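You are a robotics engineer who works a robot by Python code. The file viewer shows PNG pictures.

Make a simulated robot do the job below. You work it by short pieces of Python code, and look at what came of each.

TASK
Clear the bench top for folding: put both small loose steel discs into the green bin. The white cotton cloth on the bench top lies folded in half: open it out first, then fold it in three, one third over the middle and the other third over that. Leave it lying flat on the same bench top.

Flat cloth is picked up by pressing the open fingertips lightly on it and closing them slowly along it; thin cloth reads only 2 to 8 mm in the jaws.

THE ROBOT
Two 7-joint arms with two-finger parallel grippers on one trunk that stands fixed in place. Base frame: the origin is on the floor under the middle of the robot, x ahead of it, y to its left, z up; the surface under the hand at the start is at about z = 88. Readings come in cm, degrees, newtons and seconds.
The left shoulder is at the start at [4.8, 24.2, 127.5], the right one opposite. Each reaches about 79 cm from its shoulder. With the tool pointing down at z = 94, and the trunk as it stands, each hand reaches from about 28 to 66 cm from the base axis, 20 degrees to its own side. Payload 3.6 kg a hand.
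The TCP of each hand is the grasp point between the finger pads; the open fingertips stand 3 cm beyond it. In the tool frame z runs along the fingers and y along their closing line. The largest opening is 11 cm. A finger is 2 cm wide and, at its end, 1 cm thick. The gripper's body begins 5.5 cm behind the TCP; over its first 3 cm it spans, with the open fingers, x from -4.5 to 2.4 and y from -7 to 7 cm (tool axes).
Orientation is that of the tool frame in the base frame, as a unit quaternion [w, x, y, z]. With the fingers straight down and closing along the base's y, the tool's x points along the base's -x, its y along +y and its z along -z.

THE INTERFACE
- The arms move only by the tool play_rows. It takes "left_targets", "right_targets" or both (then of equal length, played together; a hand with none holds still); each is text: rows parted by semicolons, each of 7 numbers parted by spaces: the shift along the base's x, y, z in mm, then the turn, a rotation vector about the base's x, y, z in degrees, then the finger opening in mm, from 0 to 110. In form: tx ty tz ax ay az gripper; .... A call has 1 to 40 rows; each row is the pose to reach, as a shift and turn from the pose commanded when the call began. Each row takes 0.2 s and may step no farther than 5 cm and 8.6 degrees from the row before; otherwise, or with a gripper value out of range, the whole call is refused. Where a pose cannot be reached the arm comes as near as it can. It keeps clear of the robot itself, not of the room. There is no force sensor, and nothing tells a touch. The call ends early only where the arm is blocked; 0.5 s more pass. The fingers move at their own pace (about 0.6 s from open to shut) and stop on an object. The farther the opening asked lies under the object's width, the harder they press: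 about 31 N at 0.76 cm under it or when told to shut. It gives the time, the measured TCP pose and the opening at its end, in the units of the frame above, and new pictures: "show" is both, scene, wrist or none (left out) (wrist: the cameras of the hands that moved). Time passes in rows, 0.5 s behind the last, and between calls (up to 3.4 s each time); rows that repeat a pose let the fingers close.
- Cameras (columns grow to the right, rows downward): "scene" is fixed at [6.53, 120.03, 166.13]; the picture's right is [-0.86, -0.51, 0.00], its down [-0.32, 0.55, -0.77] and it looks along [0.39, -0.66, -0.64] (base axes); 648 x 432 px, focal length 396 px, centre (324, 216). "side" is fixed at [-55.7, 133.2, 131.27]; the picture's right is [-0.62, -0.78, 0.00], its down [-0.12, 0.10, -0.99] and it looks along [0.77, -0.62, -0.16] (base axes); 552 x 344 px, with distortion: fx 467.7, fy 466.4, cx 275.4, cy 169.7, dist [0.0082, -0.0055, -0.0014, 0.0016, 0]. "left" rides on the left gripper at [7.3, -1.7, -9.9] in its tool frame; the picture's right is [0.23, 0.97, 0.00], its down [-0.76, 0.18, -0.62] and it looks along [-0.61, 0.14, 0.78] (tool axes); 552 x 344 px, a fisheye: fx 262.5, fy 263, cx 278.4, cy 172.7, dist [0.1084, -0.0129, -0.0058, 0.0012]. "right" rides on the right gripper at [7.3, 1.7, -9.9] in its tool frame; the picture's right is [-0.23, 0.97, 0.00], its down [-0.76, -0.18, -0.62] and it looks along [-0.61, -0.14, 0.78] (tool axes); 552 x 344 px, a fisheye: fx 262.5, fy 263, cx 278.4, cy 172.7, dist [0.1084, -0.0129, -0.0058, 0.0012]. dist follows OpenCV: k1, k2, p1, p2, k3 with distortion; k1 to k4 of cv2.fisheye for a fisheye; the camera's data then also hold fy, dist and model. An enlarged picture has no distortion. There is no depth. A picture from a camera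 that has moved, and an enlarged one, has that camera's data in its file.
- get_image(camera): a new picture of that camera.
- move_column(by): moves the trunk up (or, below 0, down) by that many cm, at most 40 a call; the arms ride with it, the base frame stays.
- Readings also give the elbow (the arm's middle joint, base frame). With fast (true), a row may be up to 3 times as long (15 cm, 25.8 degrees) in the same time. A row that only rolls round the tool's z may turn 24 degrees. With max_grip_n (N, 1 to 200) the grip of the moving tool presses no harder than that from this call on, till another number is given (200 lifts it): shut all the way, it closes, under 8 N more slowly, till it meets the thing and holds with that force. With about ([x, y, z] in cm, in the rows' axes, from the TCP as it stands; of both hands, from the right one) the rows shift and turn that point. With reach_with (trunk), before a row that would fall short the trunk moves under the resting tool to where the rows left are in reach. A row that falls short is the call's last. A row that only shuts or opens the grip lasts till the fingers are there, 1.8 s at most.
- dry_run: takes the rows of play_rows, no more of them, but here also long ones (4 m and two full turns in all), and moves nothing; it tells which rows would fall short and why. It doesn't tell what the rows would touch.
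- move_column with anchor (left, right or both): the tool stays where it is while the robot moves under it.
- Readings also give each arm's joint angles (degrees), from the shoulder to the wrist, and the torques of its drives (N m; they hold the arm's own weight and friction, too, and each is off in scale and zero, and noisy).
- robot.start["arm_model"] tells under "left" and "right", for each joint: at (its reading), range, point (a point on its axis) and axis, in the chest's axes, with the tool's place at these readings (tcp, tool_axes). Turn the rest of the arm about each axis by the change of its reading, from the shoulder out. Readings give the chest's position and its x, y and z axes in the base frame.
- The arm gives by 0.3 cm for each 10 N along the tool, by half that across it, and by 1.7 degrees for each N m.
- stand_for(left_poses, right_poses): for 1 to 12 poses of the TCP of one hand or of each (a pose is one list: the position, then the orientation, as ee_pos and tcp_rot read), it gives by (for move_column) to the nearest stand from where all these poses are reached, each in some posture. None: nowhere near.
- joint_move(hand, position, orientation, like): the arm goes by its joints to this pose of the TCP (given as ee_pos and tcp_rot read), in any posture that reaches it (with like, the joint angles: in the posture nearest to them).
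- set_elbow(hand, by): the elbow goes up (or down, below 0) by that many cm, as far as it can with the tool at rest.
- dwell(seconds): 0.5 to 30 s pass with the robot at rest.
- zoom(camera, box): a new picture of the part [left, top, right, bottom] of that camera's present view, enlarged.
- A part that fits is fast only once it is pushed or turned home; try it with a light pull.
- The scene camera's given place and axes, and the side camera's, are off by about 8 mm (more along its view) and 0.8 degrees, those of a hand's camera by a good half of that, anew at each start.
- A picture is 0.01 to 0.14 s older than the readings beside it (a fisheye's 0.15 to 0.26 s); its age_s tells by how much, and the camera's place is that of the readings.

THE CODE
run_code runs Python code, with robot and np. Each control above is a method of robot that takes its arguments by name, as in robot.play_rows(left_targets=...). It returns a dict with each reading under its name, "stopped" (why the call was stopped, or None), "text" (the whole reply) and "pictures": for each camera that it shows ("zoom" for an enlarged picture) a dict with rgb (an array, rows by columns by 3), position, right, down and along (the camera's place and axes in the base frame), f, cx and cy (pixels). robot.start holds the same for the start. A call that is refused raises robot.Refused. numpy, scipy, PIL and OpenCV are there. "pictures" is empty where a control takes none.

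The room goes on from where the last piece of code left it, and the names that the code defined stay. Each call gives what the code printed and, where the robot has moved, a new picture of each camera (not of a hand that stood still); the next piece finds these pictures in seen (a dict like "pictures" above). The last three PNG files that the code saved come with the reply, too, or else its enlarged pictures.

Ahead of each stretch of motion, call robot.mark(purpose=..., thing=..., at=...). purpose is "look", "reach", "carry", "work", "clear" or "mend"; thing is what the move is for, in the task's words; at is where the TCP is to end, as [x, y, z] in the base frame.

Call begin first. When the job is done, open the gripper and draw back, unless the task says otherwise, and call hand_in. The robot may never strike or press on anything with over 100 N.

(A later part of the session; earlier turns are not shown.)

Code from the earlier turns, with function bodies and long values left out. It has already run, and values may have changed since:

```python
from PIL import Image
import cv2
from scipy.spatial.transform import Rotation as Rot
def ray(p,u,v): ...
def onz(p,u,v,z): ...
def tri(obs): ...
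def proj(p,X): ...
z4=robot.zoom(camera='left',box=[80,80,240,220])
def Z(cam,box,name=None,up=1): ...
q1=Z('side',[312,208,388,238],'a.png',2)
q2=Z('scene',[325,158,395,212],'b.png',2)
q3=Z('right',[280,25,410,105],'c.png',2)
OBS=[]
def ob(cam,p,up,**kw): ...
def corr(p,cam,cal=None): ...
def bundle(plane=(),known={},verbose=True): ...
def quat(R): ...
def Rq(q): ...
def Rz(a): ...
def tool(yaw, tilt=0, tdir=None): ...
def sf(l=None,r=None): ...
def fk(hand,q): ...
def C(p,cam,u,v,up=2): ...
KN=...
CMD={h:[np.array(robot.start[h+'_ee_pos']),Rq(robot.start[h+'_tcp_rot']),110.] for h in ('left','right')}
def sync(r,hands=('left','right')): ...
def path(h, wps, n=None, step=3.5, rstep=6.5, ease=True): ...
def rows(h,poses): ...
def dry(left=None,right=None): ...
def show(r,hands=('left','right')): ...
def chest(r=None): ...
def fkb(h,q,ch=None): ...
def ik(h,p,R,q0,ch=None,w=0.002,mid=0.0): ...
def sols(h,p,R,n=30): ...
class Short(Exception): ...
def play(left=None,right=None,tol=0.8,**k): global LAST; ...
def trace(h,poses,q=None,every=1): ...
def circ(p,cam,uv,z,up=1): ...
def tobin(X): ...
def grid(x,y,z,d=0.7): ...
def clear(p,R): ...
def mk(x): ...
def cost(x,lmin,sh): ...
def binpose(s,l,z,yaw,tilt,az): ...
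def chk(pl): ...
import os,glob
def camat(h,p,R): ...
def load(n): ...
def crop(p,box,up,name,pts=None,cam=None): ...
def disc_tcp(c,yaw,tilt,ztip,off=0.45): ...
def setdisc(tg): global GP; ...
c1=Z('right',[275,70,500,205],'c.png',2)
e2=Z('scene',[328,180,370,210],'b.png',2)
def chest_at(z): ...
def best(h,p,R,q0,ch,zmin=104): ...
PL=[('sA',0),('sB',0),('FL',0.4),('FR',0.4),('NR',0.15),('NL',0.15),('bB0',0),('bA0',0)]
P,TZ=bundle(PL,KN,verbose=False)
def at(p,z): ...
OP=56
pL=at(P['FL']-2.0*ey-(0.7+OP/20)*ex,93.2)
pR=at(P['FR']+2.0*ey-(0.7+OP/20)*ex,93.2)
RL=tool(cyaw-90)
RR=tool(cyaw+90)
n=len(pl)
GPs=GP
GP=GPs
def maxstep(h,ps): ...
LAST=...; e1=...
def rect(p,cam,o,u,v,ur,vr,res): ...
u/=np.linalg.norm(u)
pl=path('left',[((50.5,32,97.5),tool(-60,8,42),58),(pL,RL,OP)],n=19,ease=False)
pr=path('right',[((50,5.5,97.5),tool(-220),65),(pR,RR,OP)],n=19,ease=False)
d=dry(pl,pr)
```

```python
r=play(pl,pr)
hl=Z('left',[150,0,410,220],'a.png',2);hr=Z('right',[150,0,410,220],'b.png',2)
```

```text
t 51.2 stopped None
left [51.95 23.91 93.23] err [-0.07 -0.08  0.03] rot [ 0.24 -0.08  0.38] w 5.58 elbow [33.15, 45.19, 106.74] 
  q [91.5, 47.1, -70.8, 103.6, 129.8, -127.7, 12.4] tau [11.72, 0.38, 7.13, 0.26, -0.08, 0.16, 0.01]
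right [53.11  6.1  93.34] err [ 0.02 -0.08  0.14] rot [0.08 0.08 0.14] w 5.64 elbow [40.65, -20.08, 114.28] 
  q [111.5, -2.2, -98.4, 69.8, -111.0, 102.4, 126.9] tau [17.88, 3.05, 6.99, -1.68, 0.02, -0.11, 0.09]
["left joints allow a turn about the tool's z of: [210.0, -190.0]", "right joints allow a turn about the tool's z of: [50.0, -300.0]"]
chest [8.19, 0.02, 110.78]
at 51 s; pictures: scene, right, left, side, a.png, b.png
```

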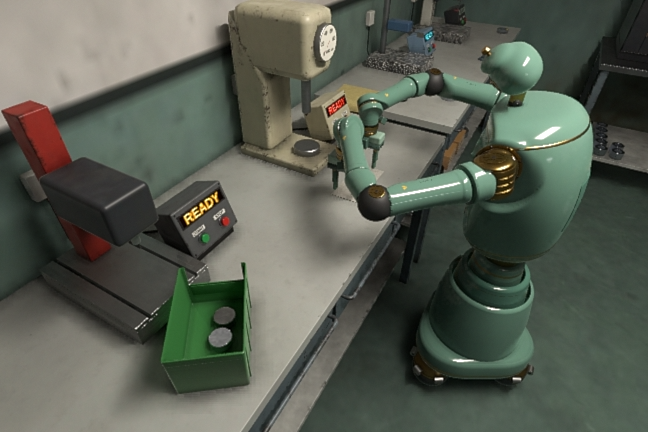

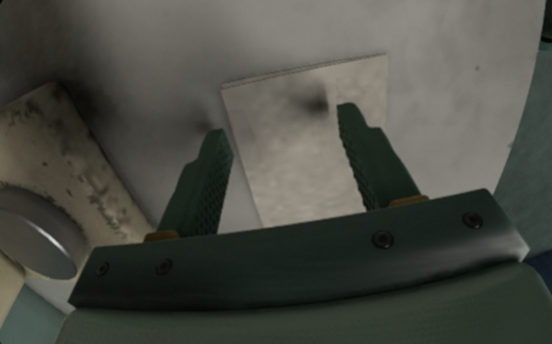

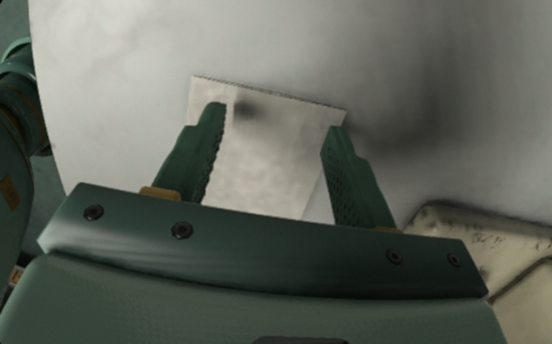

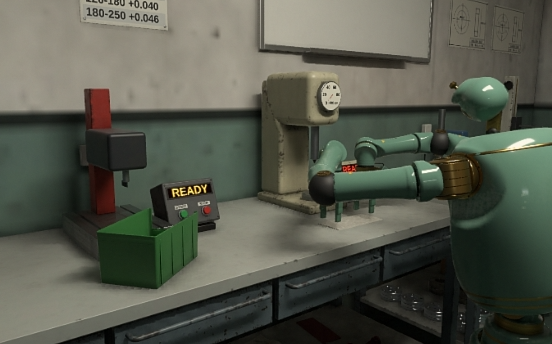

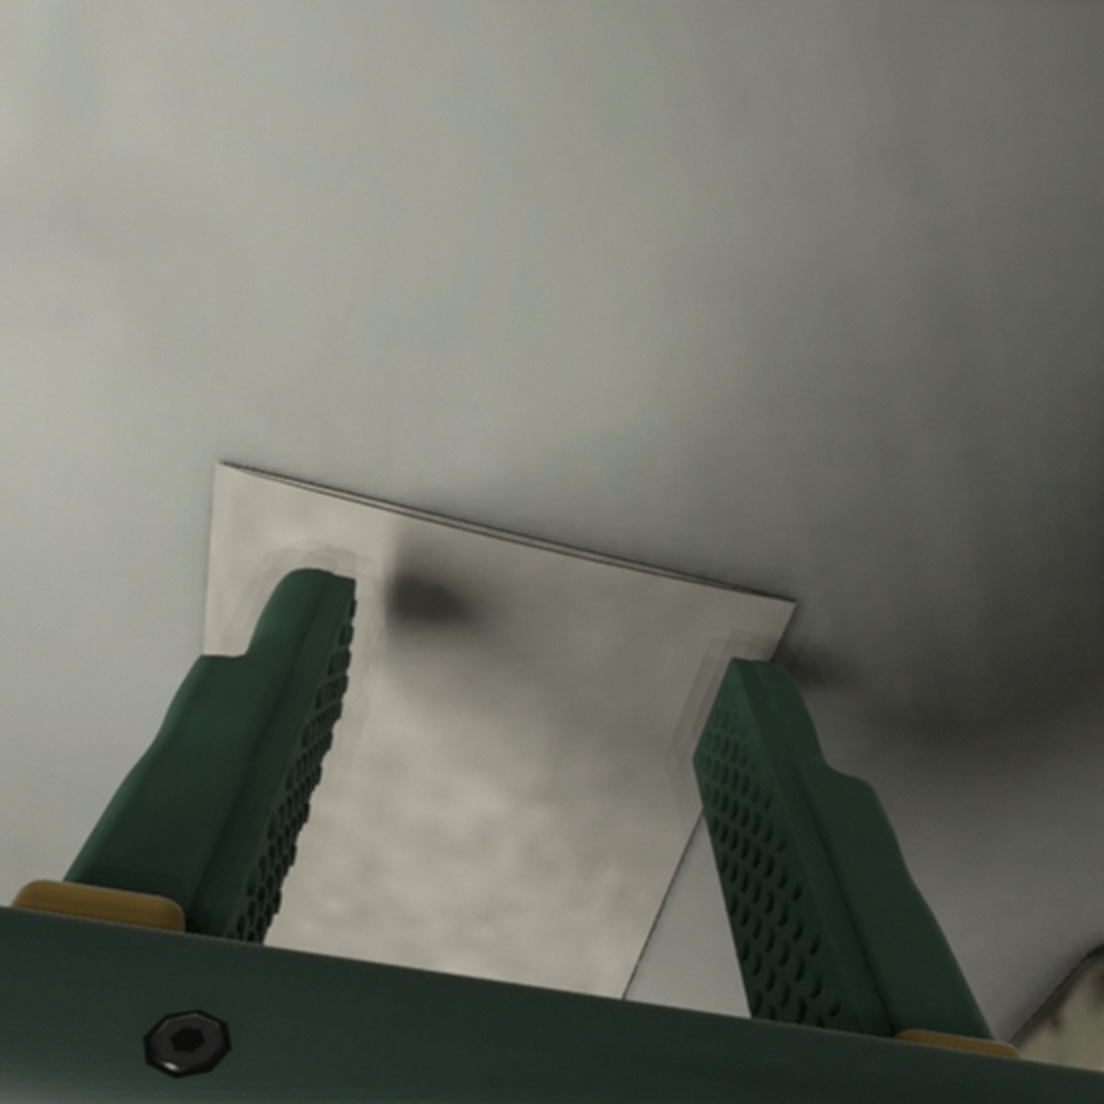

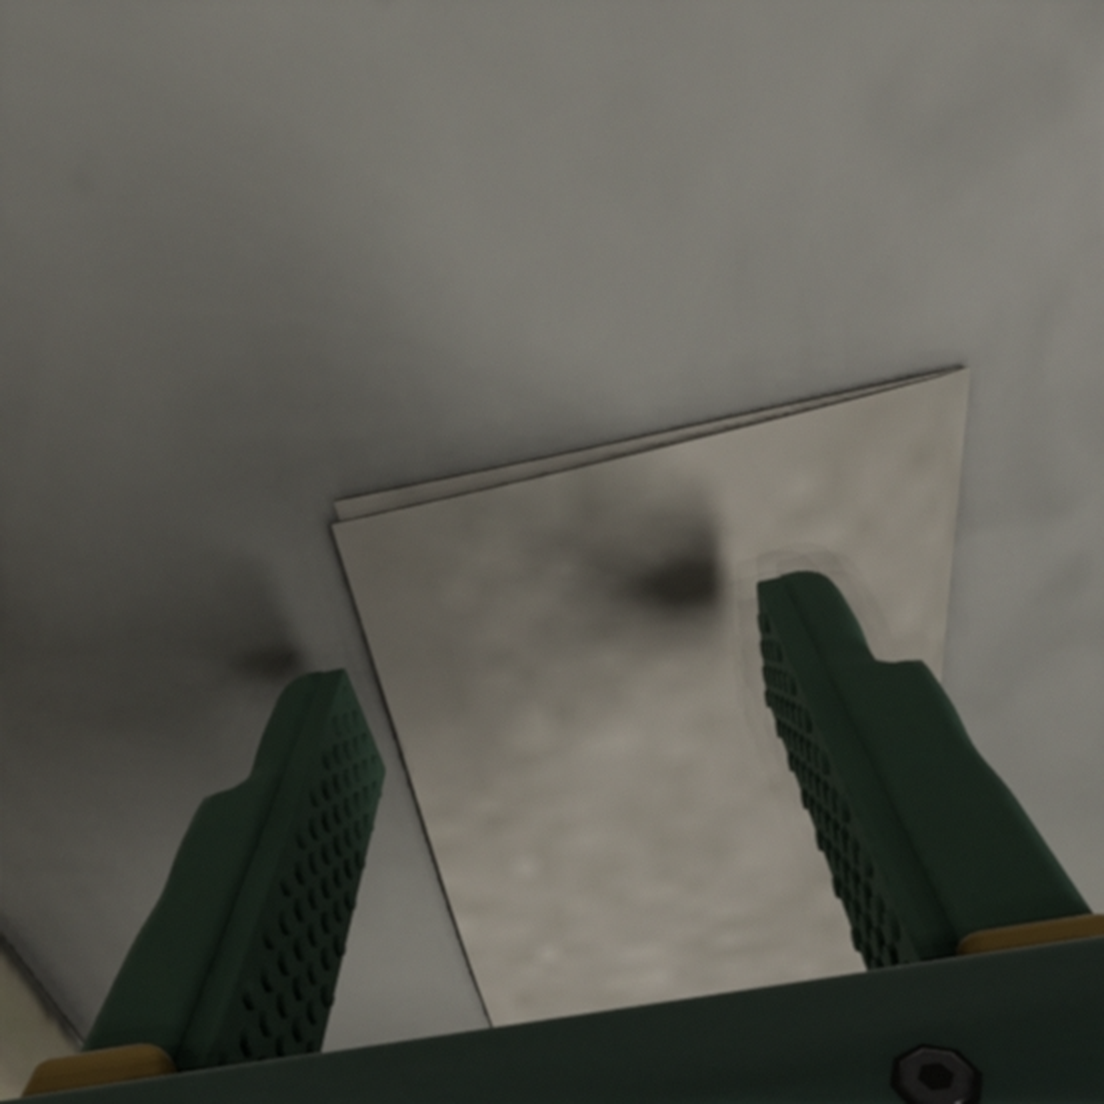

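```python
def tips(h,r=None):
    r=r or LAST;T=np.array(r[h+'_ee_pos']);Rt=Rq(r[h+'_tcp_rot']);w=r[h+'_gripper_width']/2+0.08
    return [T+Rt@np.array(v) for v in ((1,-w,3),(-1,-w,3),(1,w,3),(-1,w,3))]
ob('left',hl,2,NL=(219,464),FL=(797,602),h1=(355,579),h3=(733,658),h4=(693,760))
t=tips('left');KN.update(h1=t[0],h3=t[2],h4=t[3])
ob('right',hr,2,NR=(968,368),FR=(332,524),i1=(345,670),i2=(385,770),i3=(757,583))
t=tips('right');KN.update(i1=t[0],i2=t[1],i3=t[2])
ob('side',e1,2,NL=(403,413),FL=(68,306),NR=(1088,243),FR=(738,153),sB=(1031,75))
P,TZ=bundle(PL,KN)
```

```text
cost 162.7500383095195 table 87.9664949854885 0.05400786903015982
{'scene': array([-0.59,  0.47,  0.35,  0.81,  1.47, -0.17]), 'side': array([-0.48,  0.37,  1.04,  0.06,  0.25, -0.29]), 'left': array([ 0.19,  0.21,  0.23,  0.04, -0.52,  0.43]), 'right': array([-0.22,  0.29,  0.33,  0.31, -0.26, -0.3 ])}
FL [55.77 25.57 88.42] [0.09 0.11 0.08]
FR [56.5   3.76 88.2 ] [0.08 0.08 0.08]
NL [46.46 24.97 88.09] [0.05 0.06 0.07]
NR [46.64  3.21 88.14] [0.06 0.05 0.07]
anvil [75.01  9.48 93.89] [0.16 0.15 0.15]
bA [ 50.29 100.37 100.15] [0.27 0.21 0.19]
bA0 [50.14 99.91 87.96] [0.34 0.23 0.09]
bB [ 38.74  91.42 100.16] [0.22 0.2  0.17]
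bB0 [39.25 91.4  87.93] [0.25 0.21 0.09]
bC [ 63.73  82.18 100.48] [0.56 0.35 0.38]
bD [ 52.87  73.38 100.31] [0.48 0.37 0.35]
dark [43.51 25.41 89.94] [0.07 0.07 0.08]
f1 [51.98 50.78 91.38] [0.08 0.06 0.07]
f2 [53.28 51.98 92.14] [0.08 0.07 0.07]
f3 [46.7  56.49 91.42] [0.06 0.08 0.07]
f4 [48.01 57.7  92.2 ] [0.06 0.09 0.07]
g3 [ 40.44   8.88 100.61] [0.06 0.06 0.09]
g4 [ 42.38   8.87 100.56] [0.07 0.06 0.09]
gb [70.95 -7.59 95.27] [0.18 0.18 0.16]
h1 [48.96 24.76 90.25] [0.06 0.06 0.09]
h3 [54.72 24.97 90.25] [0.06 0.07 0.09]
h4 [54.8  23.02 90.23] [0.06 0.07 0.09]
i1 [56.29  5.2  90.38] [0.09 0.07 0.1 ]
i2 [56.23  7.14 90.35] [0.09 0.08 0.09]
i3 [50.1   4.97 90.35] [0.06 0.06 0.09]
light [66.3  29.16 89.8 ] [0.18 0.16 0.16]
rb [ 70.85 -15.7   95.3 ] [0.19 0.22 0.17]
s1 [70.93 -3.51 92.47] [0.19 0.19 0.21]
s2 [ 70.92 -19.82  92.48] [0.2  0.24 0.18]
s3 [ 75.19  -3.46 103.92] [0.21 0.18 0.19]
sA [40.06  4.33 88.01] [0.06 0.08 0.08]
sB [57.82 -9.11 87.97] [0.12 0.14 0.08]
tL1 [ 25.59  45.49 122.66] [0.08 0.09 0.08]
tL2 [ 25.56  33.46 122.67] [0.08 0.09 0.08]
tR1 [ 41.08   9.75 129.24] [0.09 0.1  0.1 ]
tR2 [ 41.08  -2.24 129.21] [0.1  0.1  0.09]
bad scene FL [ -4.35 -10.56]
bad scene FR [ 2.89 -2.66]
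bad right NR [-0.15 -2.29]
bad right FR [-3.76 -0.29]
bad right FL [-3.06  7.42]
bad side FL [-1.17 -6.05]
bad side FR [4.6  0.36]
bad side NR [ 2.63 -0.28]
bad left NR [-0.19 -2.45]
bad left FL [-3.32  2.75]
bad right NR [2.13 1.49]
bad right NL [ 1.49 -2.05]
bad right FR [3.51 0.45]
bad right sA [-2.11  0.34]
bad scene FL [2.17 6.4 ]
bad left NL [0.4 2.4]
bad left FL [-2.78 -4.73]
bad side NR [-3.93 -0.38]
bad side FR [-5.39  0.97]
at 51 s; pictures: none, as the robot has not moved
```

```python
old=[q1,q2,q3,z4['pictures']['zoom']]
for i,o in enumerate(OBS):
    if o[2] in ('FL','FR','NL','NR'):
        if any(o[1] is p for p in old): OBS[i]=(o[0],o[1],o[2]+'0',o[3],o[4])
        elif o[1] is c1 or o[1] is e2: OBS[i]=(o[0],o[1],o[2]+'1',o[3],o[4])
PL=[('sA',0),('sB',0),('bB0',0),('bA0',0)]+[(k+s,dz) for k,dz in (('FL',.35),('FR',.35),('NL',.12),('NR',.12)) for s in ('','0','1') if k+s!='NL0']
import io,contextlib
buf=io.StringIO()
with contextlib.redirect_stdout(buf): P,TZ=bundle(PL,KN)
print('\n'.join(l for l in buf.getvalue().split('\n') if l[:1] in 'FNc{' or l.startswith('bad')))
```

```text
cost 24.018961018070858 table 87.97573174815044 0.05392336831703834
{'scene': array([-0.07,  0.15,  0.3 ,  0.64,  1.17, -0.12]), 'side': array([ 0.02,  0.25,  0.99,  0.02,  0.02, -0.22]), 'left': array([ 0.17,  0.22,  0.23,  0.05, -0.2 ,  0.41]), 'right': array([-0.23,  0.24,  0.52,  0.37,  0.2 , -0.27])}
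FL [56.13 25.37 88.32] [0.08 0.07 0.08]
FL0 [55.24 26.26 88.24] [0.1  0.09 0.08]
FL1 [56.16 25.33 88.33] [0.11 0.14 0.1 ]
FR [56.28  3.73 88.29] [0.07 0.07 0.08]
FR0 [56.59  4.54 88.29] [0.1  0.11 0.08]
FR1 [56.2   3.69 88.33] [0.17 0.11 0.1 ]
NL [46.52 25.1  88.12] [0.06 0.06 0.07]
NL1 [46.55 25.08 88.08] [0.08 0.08 0.07]
NR [46.52  3.26 88.11] [0.06 0.06 0.07]
NR0 [46.86  3.56 88.11] [0.09 0.1  0.08]
NR1 [46.5   3.27 88.1 ] [0.11 0.09 0.1 ]
at 51 s; pictures: none, as the robot has not moved
```

```python
OP=50;RL=tool(0.3-90);RR=tool(0.3+90)
pL=np.array([56.14-0.7-OP/20,23.4,91.25]);pR=np.array([56.27-0.7-OP/20,5.75,91.2])
robot.mark(purpose='reach',thing='white cotton cloth',at=list(map(float,pL)))
pl=path('left',[(pL+[0,0,0.9],RL,OP),(pL,RL,OP)],n=5);pr=path('right',[(pR+[0,0,0.9],RR,OP),(pR,RR,OP)],n=5)
pl=[(p,R,OP) for p,R,g in pl];pr=[(p,R,OP) for p,R,g in pr]
r=play(pl,pr)
def hands(box=[170,40,390,200],name='a.png'):
    global hl,hr
    hl=Z('left',box);hr=Z('right',box)
    Image.fromarray(np.hstack([hl['rgb'],hr['rgb']])).resize((1656,828),Image.LANCZOS).save(name)
hands()
```

```text
t 53.0 stopped None
left [52.75 23.3  91.32] err [-0.19 -0.1   0.07] rot [ 0.16 -0.65  0.67] w 4.96 elbow [33.45, 44.28, 105.1] 
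  q [88.4, 45.2, -69.9, 101.7, 125.5, -126.0, 9.1] tau [11.86, 1.15, 6.5, 0.22, 0.1, 0.07, -0.05]
right [53.03  5.69 91.3 ] err [-0.04 -0.06  0.1 ] rot [-0.08  0.24  0.35] w 5.01 elbow [41.13, -20.52, 113.32] 
  q [109.3, -1.4, -99.0, 70.8, -112.0, 100.6, 129.6] tau [16.65, 2.59, 5.76, -0.96, -0.07, -0.2, 0.1]
["left joints allow a turn about the tool's z of: [200.0, -200.0]", "right joints allow a turn about the tool's z of: [60.0, -300.0]"]
chest [8.17, 0.01, 110.78]
at 53 s; pictures: scene, right, left, side, a.png
```

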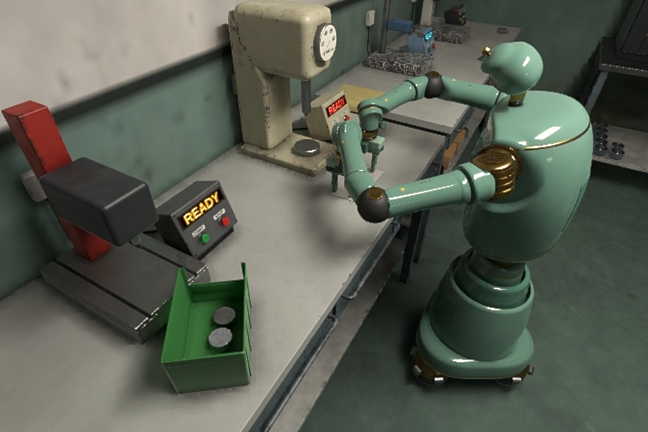

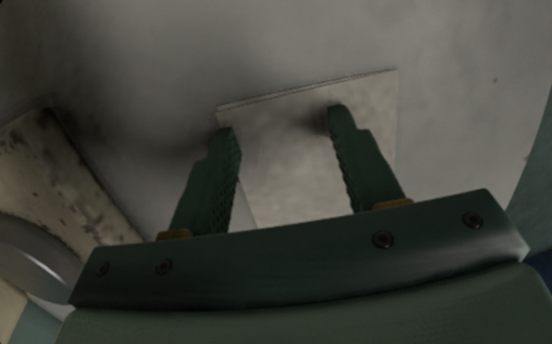

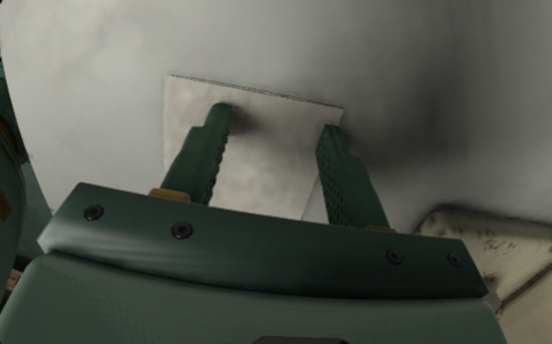

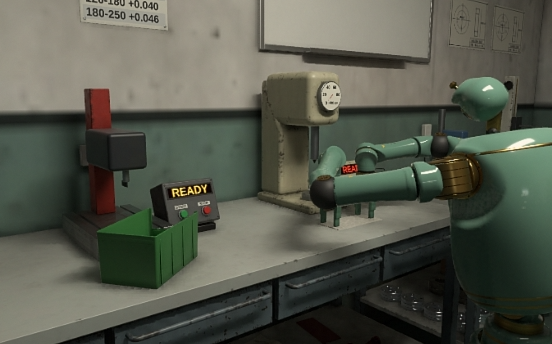

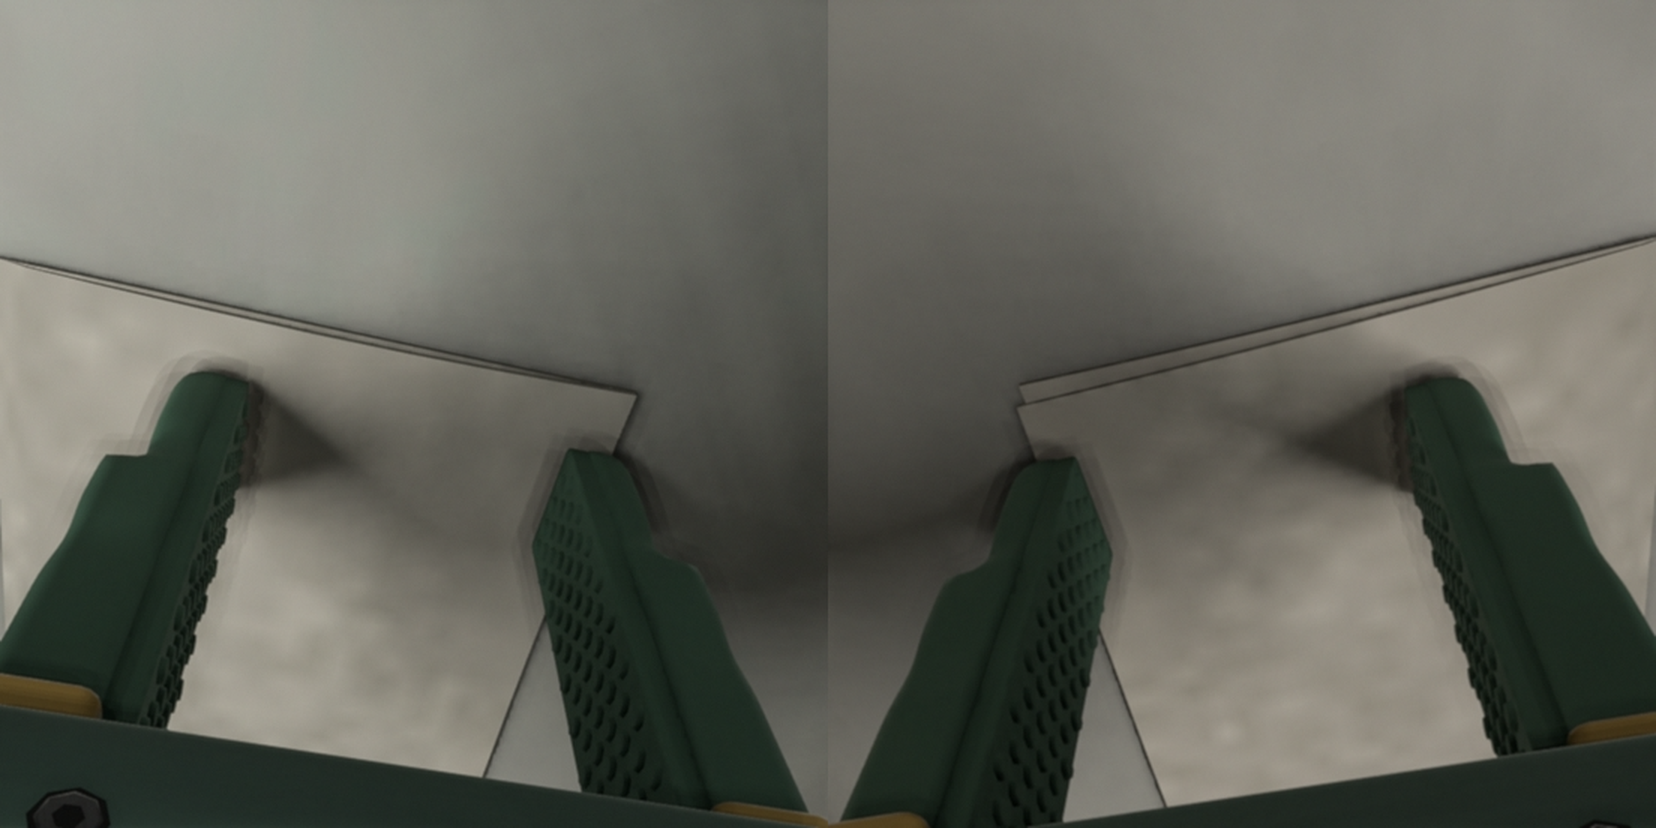

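```python
def pinch_rows(h,g1,dirx,dz=0,stepg=3.5):
    # close from the present opening to g1; the tool shifts so that one finger stays put
    p0,R,g0=CMD[h];n=max(1,int(abs(g0-g1)//stepg));gs=np.linspace(g0,g1,n+1)
    out=[]
    for i in range(1,n+2):
        out.append((p0+np.array(dirx)*(g0-gs[min(i,n)])/20+[0,0,dz],R,gs[i-1]))
    return out
robot.mark(purpose='work',thing='white cotton cloth',at=[50.6,23.4,91.2])
r=play(pinch_rows('left',32,(-1,0,0),-0.08),pinch_rows('right',32,(-1,0,0),0))
hands()
```

```text
t 54.6 stopped None
left [51.97 23.3  91.41] err [-0.07 -0.1   0.24] rot [-0.24 -0.57  0.67] w 3.15 elbow [32.83, 44.93, 104.96] 
  q [88.2, 46.4, -70.0, 103.9, 125.7, -125.4, 10.0] tau [10.33, 0.22, 5.96, 0.34, 0.25, 0.17, -0.04]
right [52.11  5.57 91.29] err [-0.06 -0.18  0.09] rot [0.24 0.08 0.19] w 3.14 elbow [41.4, -21.29, 113.52] 
  q [109.3, -0.4, -98.6, 74.0, -112.4, 100.3, 132.0] tau [16.49, 2.57, 6.28, -1.17, -0.11, -0.17, 0.08]
["left joints allow a turn about the tool's z of: [200.0, -190.0]", "right joints allow a turn about the tool's z of: [40.0, -300.0]"]
chest [8.16, 0.02, 110.78]
at 55 s; pictures: scene, right, left, side, a.png
```

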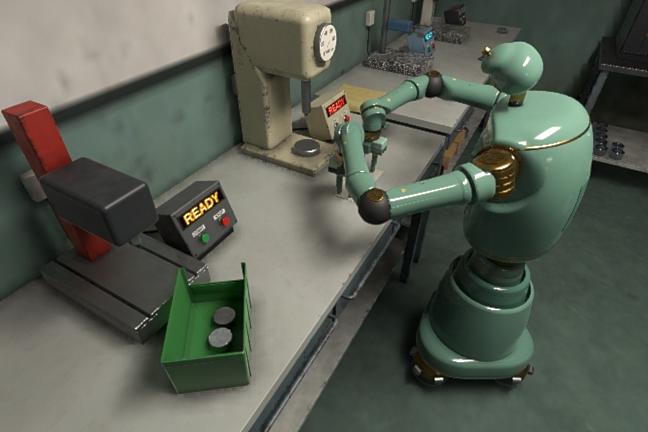

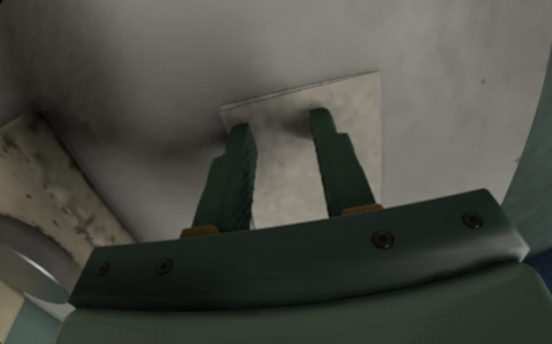

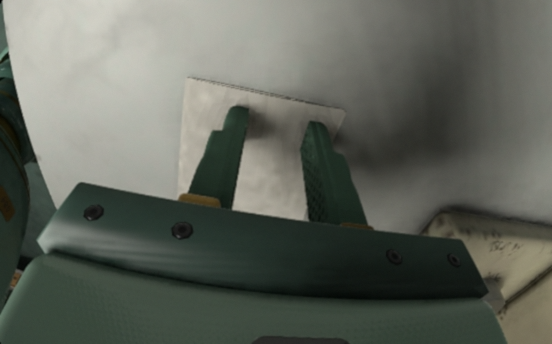

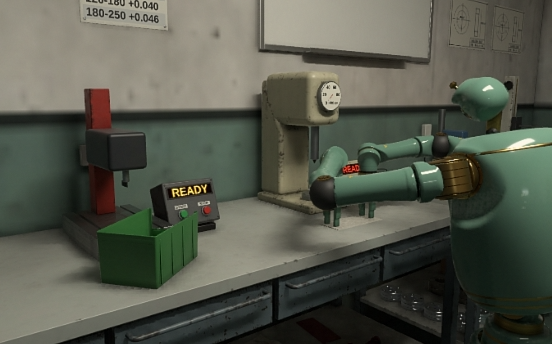

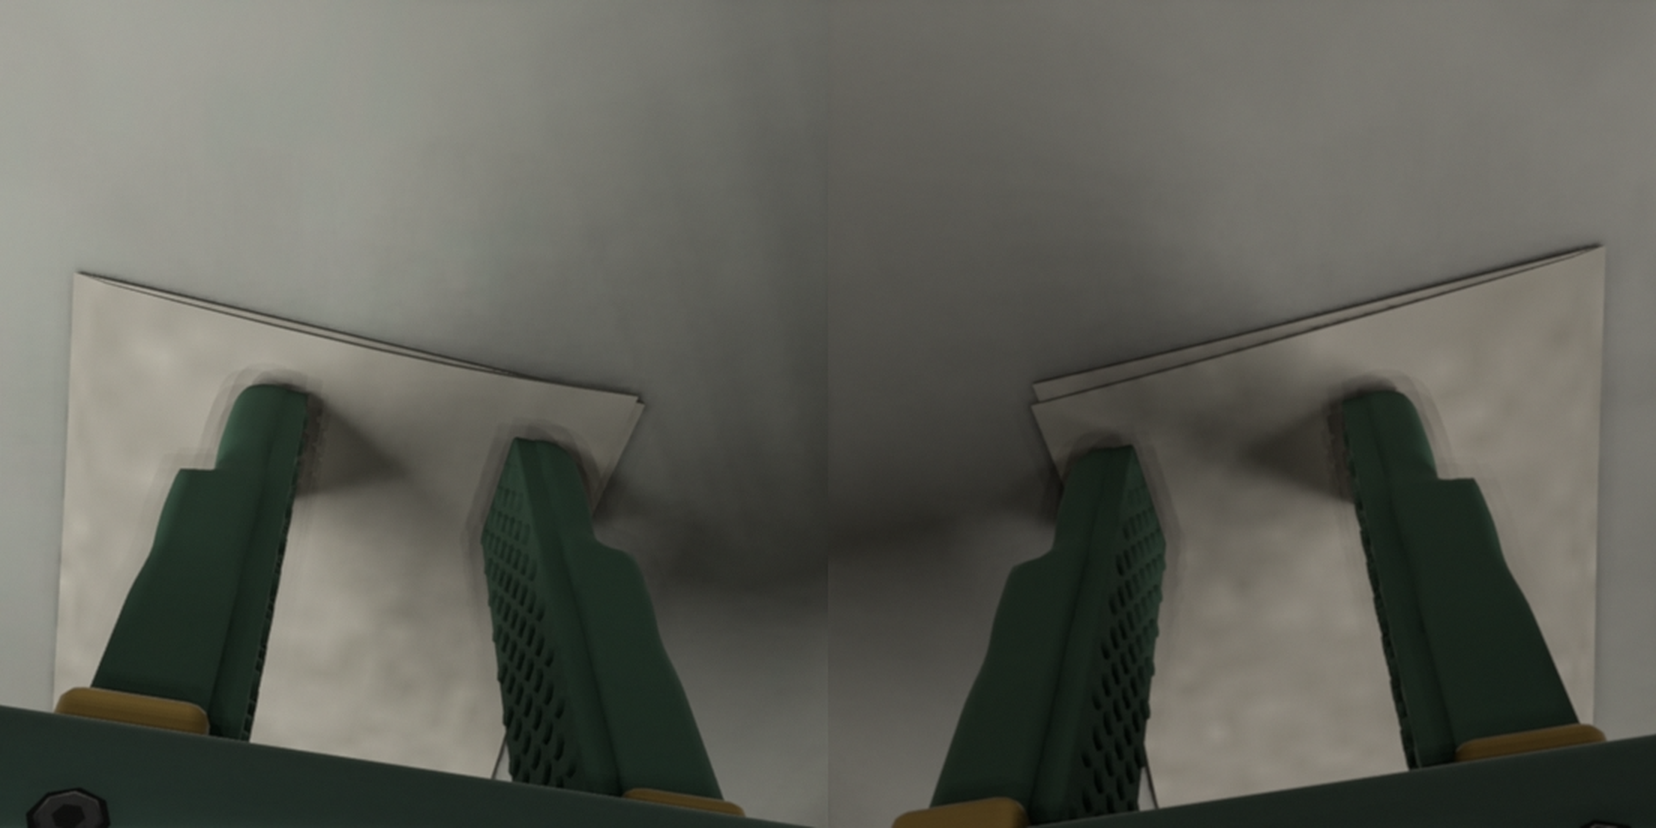

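```python
e1=Z('side',[314,205,384,240],'b.png',2)
hands([180,55,360,150])
for nm,p,cam,uv in (('L',seen['left'],'left',[(189,78),(345,110)]),('R',seen['right'],'right',[(380,71),(221,106)])):
    print(nm,[onz(*C(p,cam,u,v,1),z) for (u,v),z in zip(uv,(88.1,88.3))])
```

```text
L [array([47.08, 25.18, 88.1 ]), array([55.42, 25.36, 88.3 ])]
R [array([46.67,  3.12, 88.1 ]), array([54.96,  3.27, 88.3 ])]
at 55 s; pictures: b.png, a.png
```

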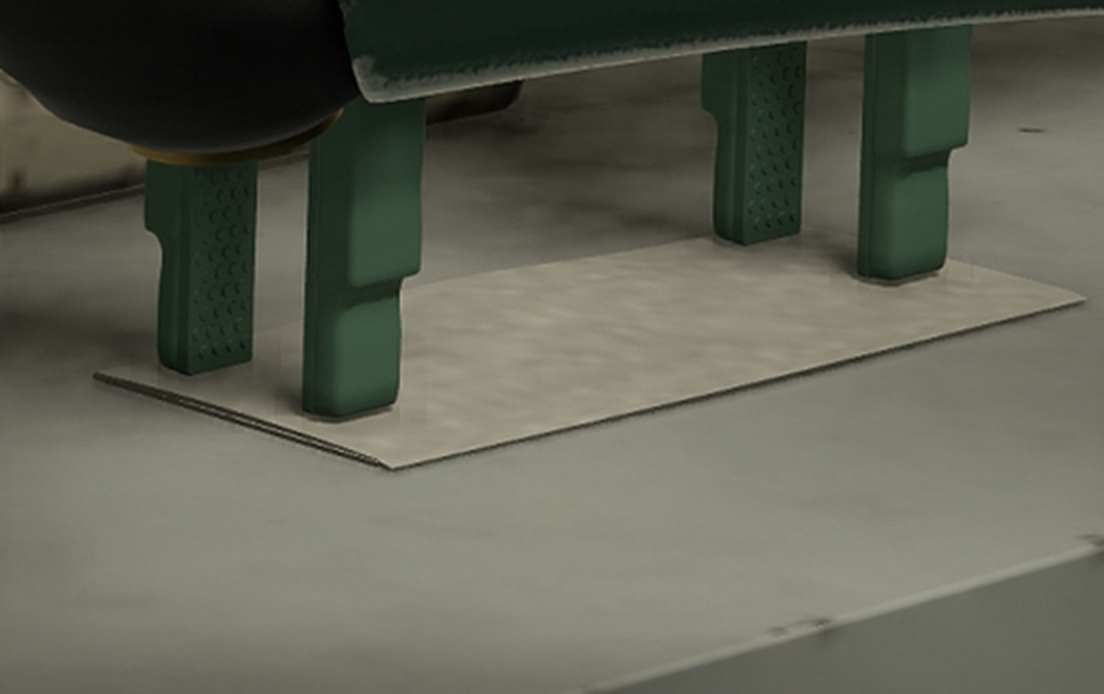

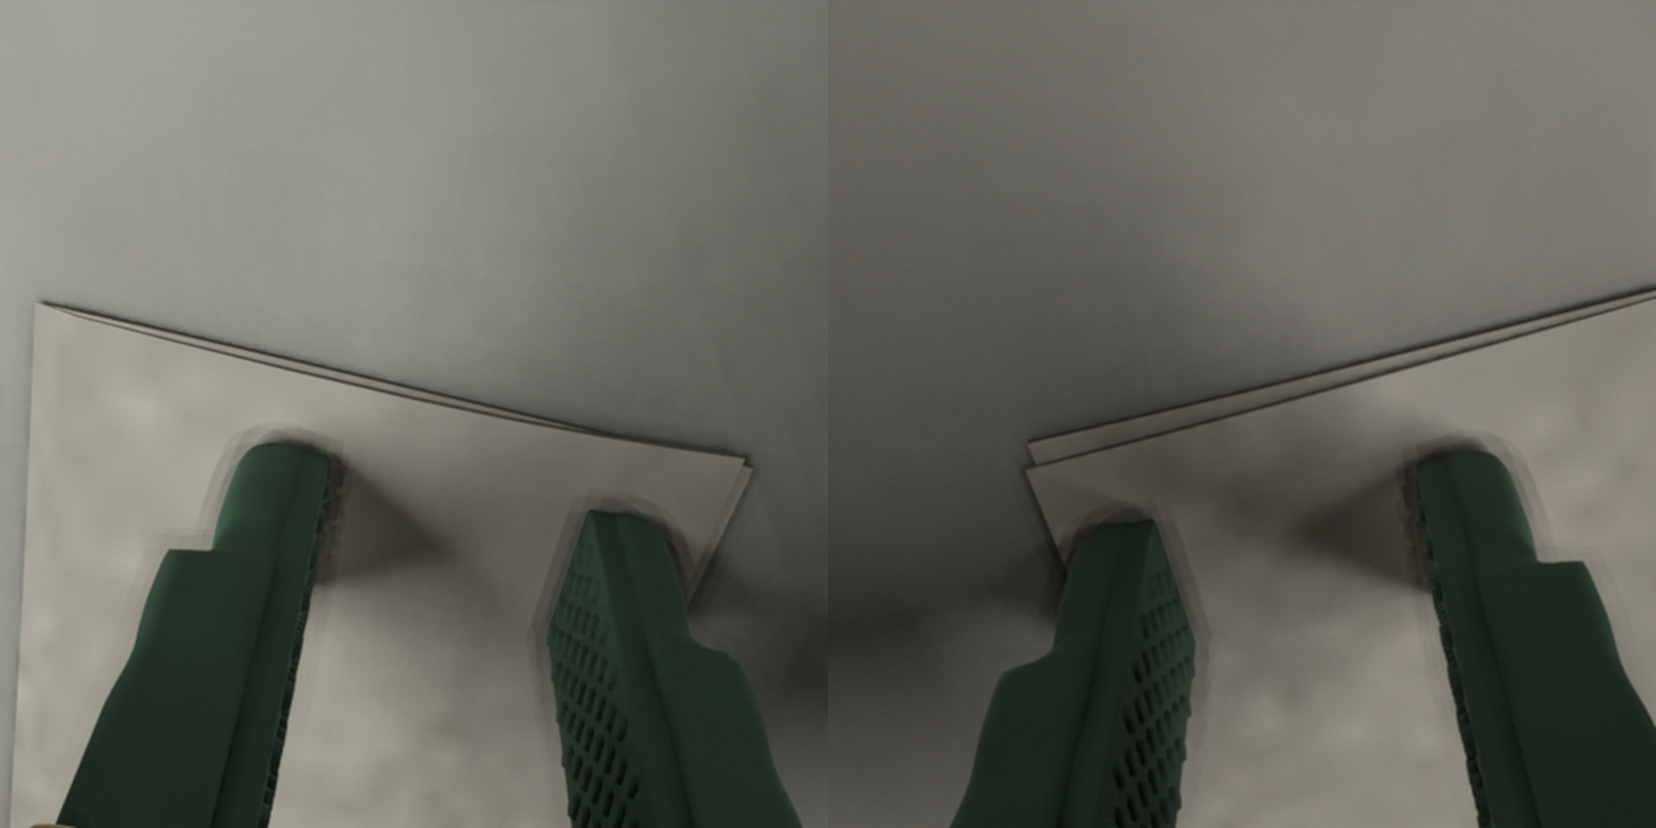

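```python
fs=sorted(os.listdir('pics'),key=lambda s:int(s.split('_')[0]))
hov={o[0]:o[1] for o in OBS if o[2] in ('h1','i1')}
nowL=Z('left',[150,0,410,220]);nowR=Z('right',[150,0,410,220])
def enh(im):
    g=im.astype(np.float32).mean(2);g=cv2.GaussianBlur(g,(0,0),2);b_=cv2.GaussianBlur(g,(0,0),30)
    return np.clip(128+(g/b_-1)*1300,0,255).astype(np.uint8)
ims=[[enh(rect(p,'left',(45.5,26,88.28),(1,0,0),(0,-1,0),(0,12),(0,8),(0.02,0.02))) for p in (hov['left'],nowL)],
     [enh(rect(p,'right',(45.5,2.5,88.28),(1,0,0),(0,1,0),(0,12),(0,8),(0.02,0.02))) for p in (hov['right'],nowR)]]
Image.fromarray(np.hstack([np.vstack(i) for i in ims])).save('a.png')
```

```text
at 55 s; pictures: a.png
```

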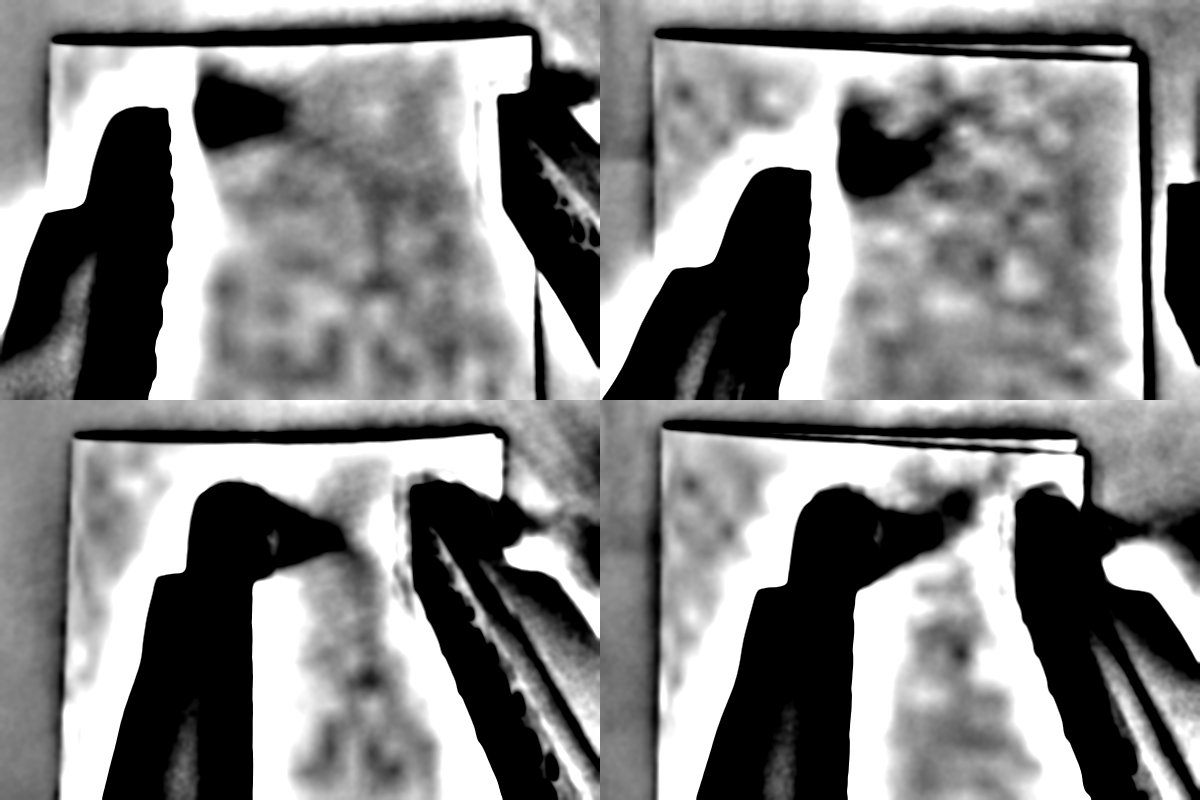

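```python
r=play(pinch_rows('left',17,(-1,0,0),0.06),pinch_rows('right',17,(-1,0,0),0))
e1=Z('side',[314,205,384,240],'b.png',2)
hands([180,45,380,170])
```

```text
t 56.0 stopped None
left [51.28 23.29 91.36] err [-0.01 -0.11  0.13] rot [ 0.16 -0.49  0.83] w 1.66 elbow [32.85, 44.92, 105.14] 
  q [88.3, 47.2, -70.5, 105.8, 126.1, -125.3, 11.1] tau [10.34, 0.69, 5.5, -0.21, 0.19, -0.05, -0.04]
right [51.23  5.67 91.36] err [-0.19 -0.08  0.16] rot [-0.24 -0.08  0.35] w 1.66 elbow [41.36, -21.33, 113.51] 
  q [109.5, 0.0, -98.6, 76.3, -112.9, 100.4, 133.9] tau [16.52, 2.66, 6.75, -1.13, -0.05, -0.14, 0.1]
["left joints allow a turn about the tool's z of: [200.0, -190.0]", "right joints allow a turn about the tool's z of: [40.0, -300.0]"]
chest [8.17, -0.01, 110.78]
at 56 s; pictures: scene, right, left, side, b.png, a.png
```

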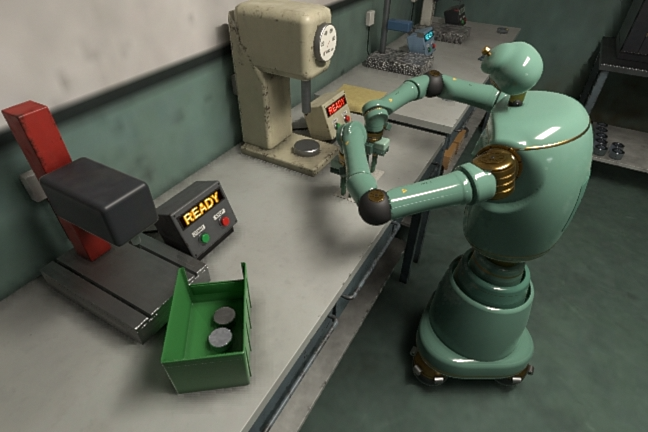

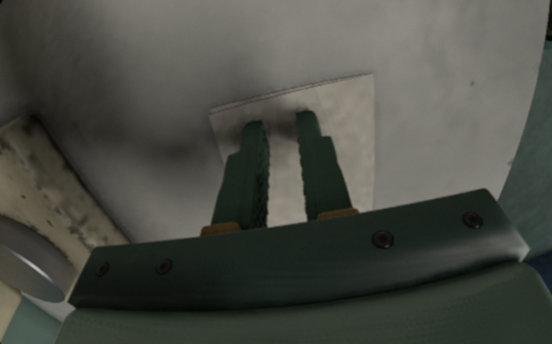

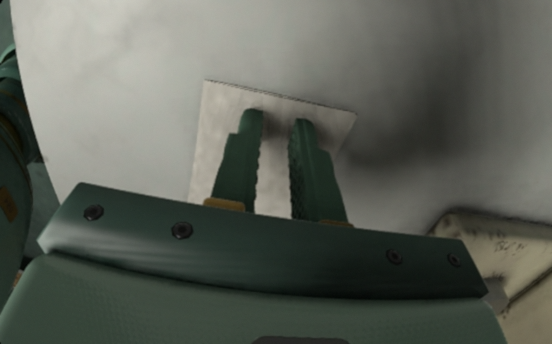

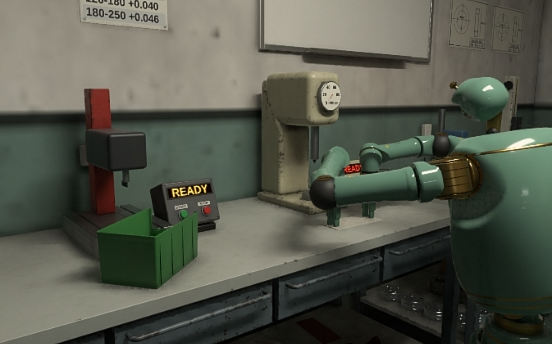

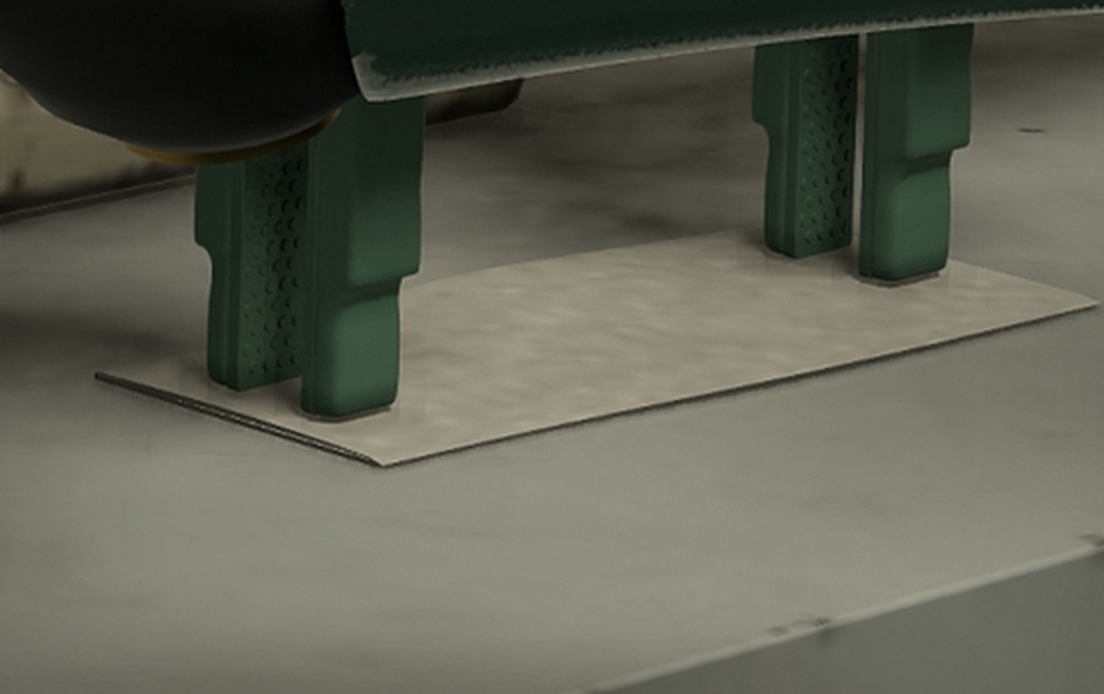

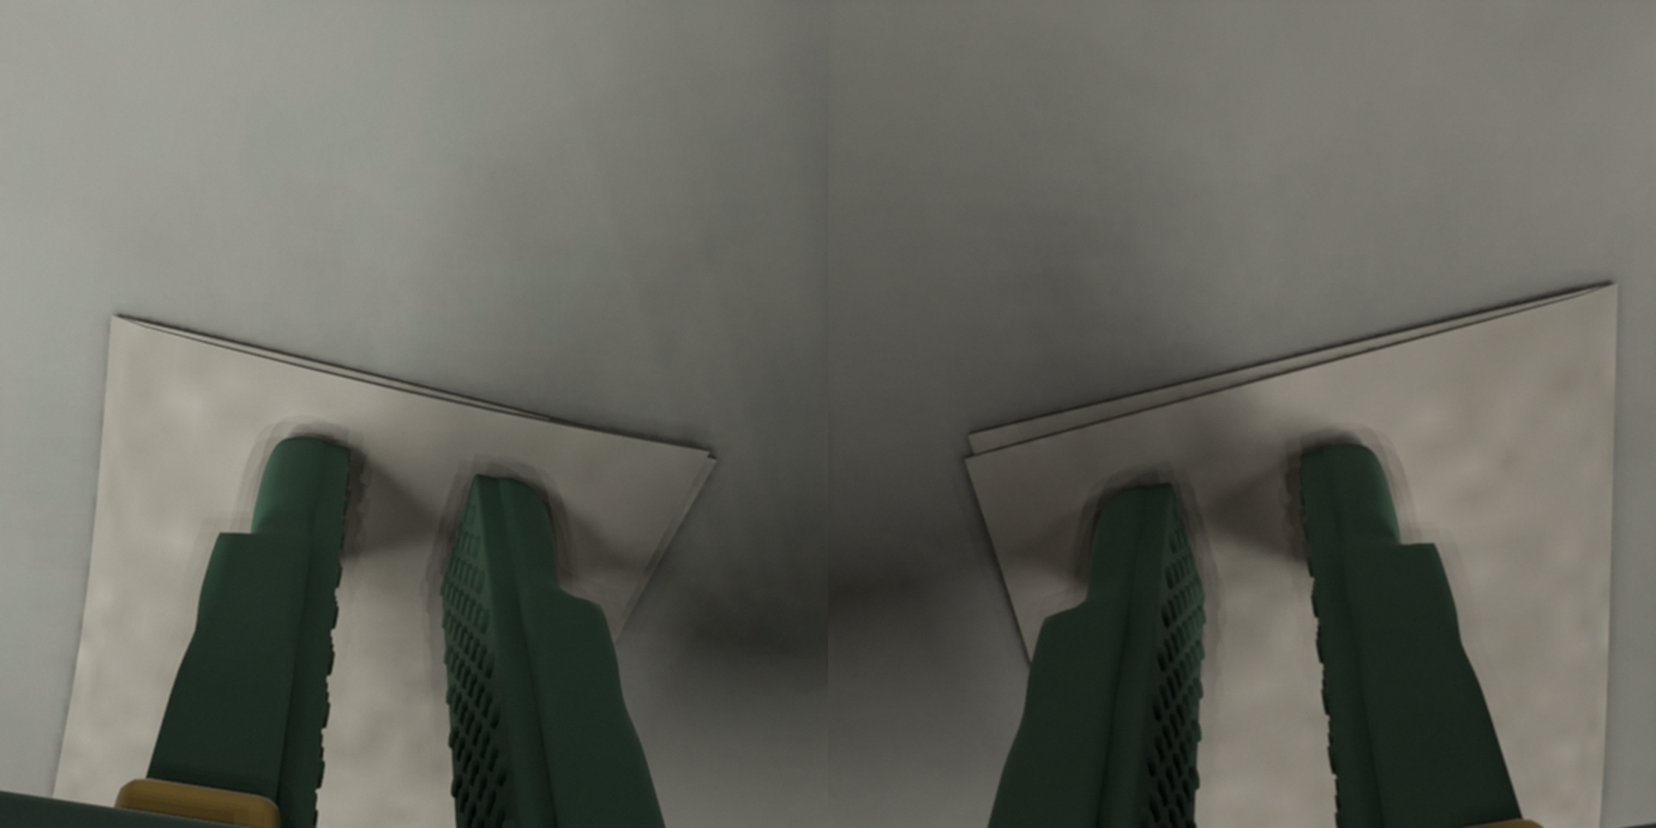

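```python
zr1=Z('right',[290,50,385,125]);zr2=Z('right',[200,65,295,140]);zl1=Z('left',[195,55,290,130]);zl2=Z('left',[270,65,365,140])
def merge(ps,cam,*a):
    out=None
    for p in ps:
        im=rect(p,cam,*a)
        out=im if out is None else np.where((out.sum(2,keepdims=True)>150),out,np.maximum(out,im))
    return out
A=merge([zr1,zr2],'right',(46,2.7,88.1),(1,0,0),(0,1,0),(0,10),(0,1.3),(0.007,0.003))
B=merge([zl1,zl2],'left',(46.3,25.9,88.1),(1,0,0),(0,-1,0),(0,10),(0,1.3),(0.007,0.003))
Image.fromarray(np.vstack([A,B])).save('a.png')
es=Z('scene',[325,158,395,212])
Cc=rect(e1,'side',(45.5,26.5,88.1),(0,-1,0),(1,0,0),(0,24.5),(0,12),(0.018,0.018))
Image.fromarray(Cc).save('b.png')
print({k:v for k,v in zr1.items() if k in('f','cx','cy')})
```

```text
{'f': 1375.9, 'cx': -61.5, 'cy': 754.0}
at 56 s; pictures: a.png, b.png
```

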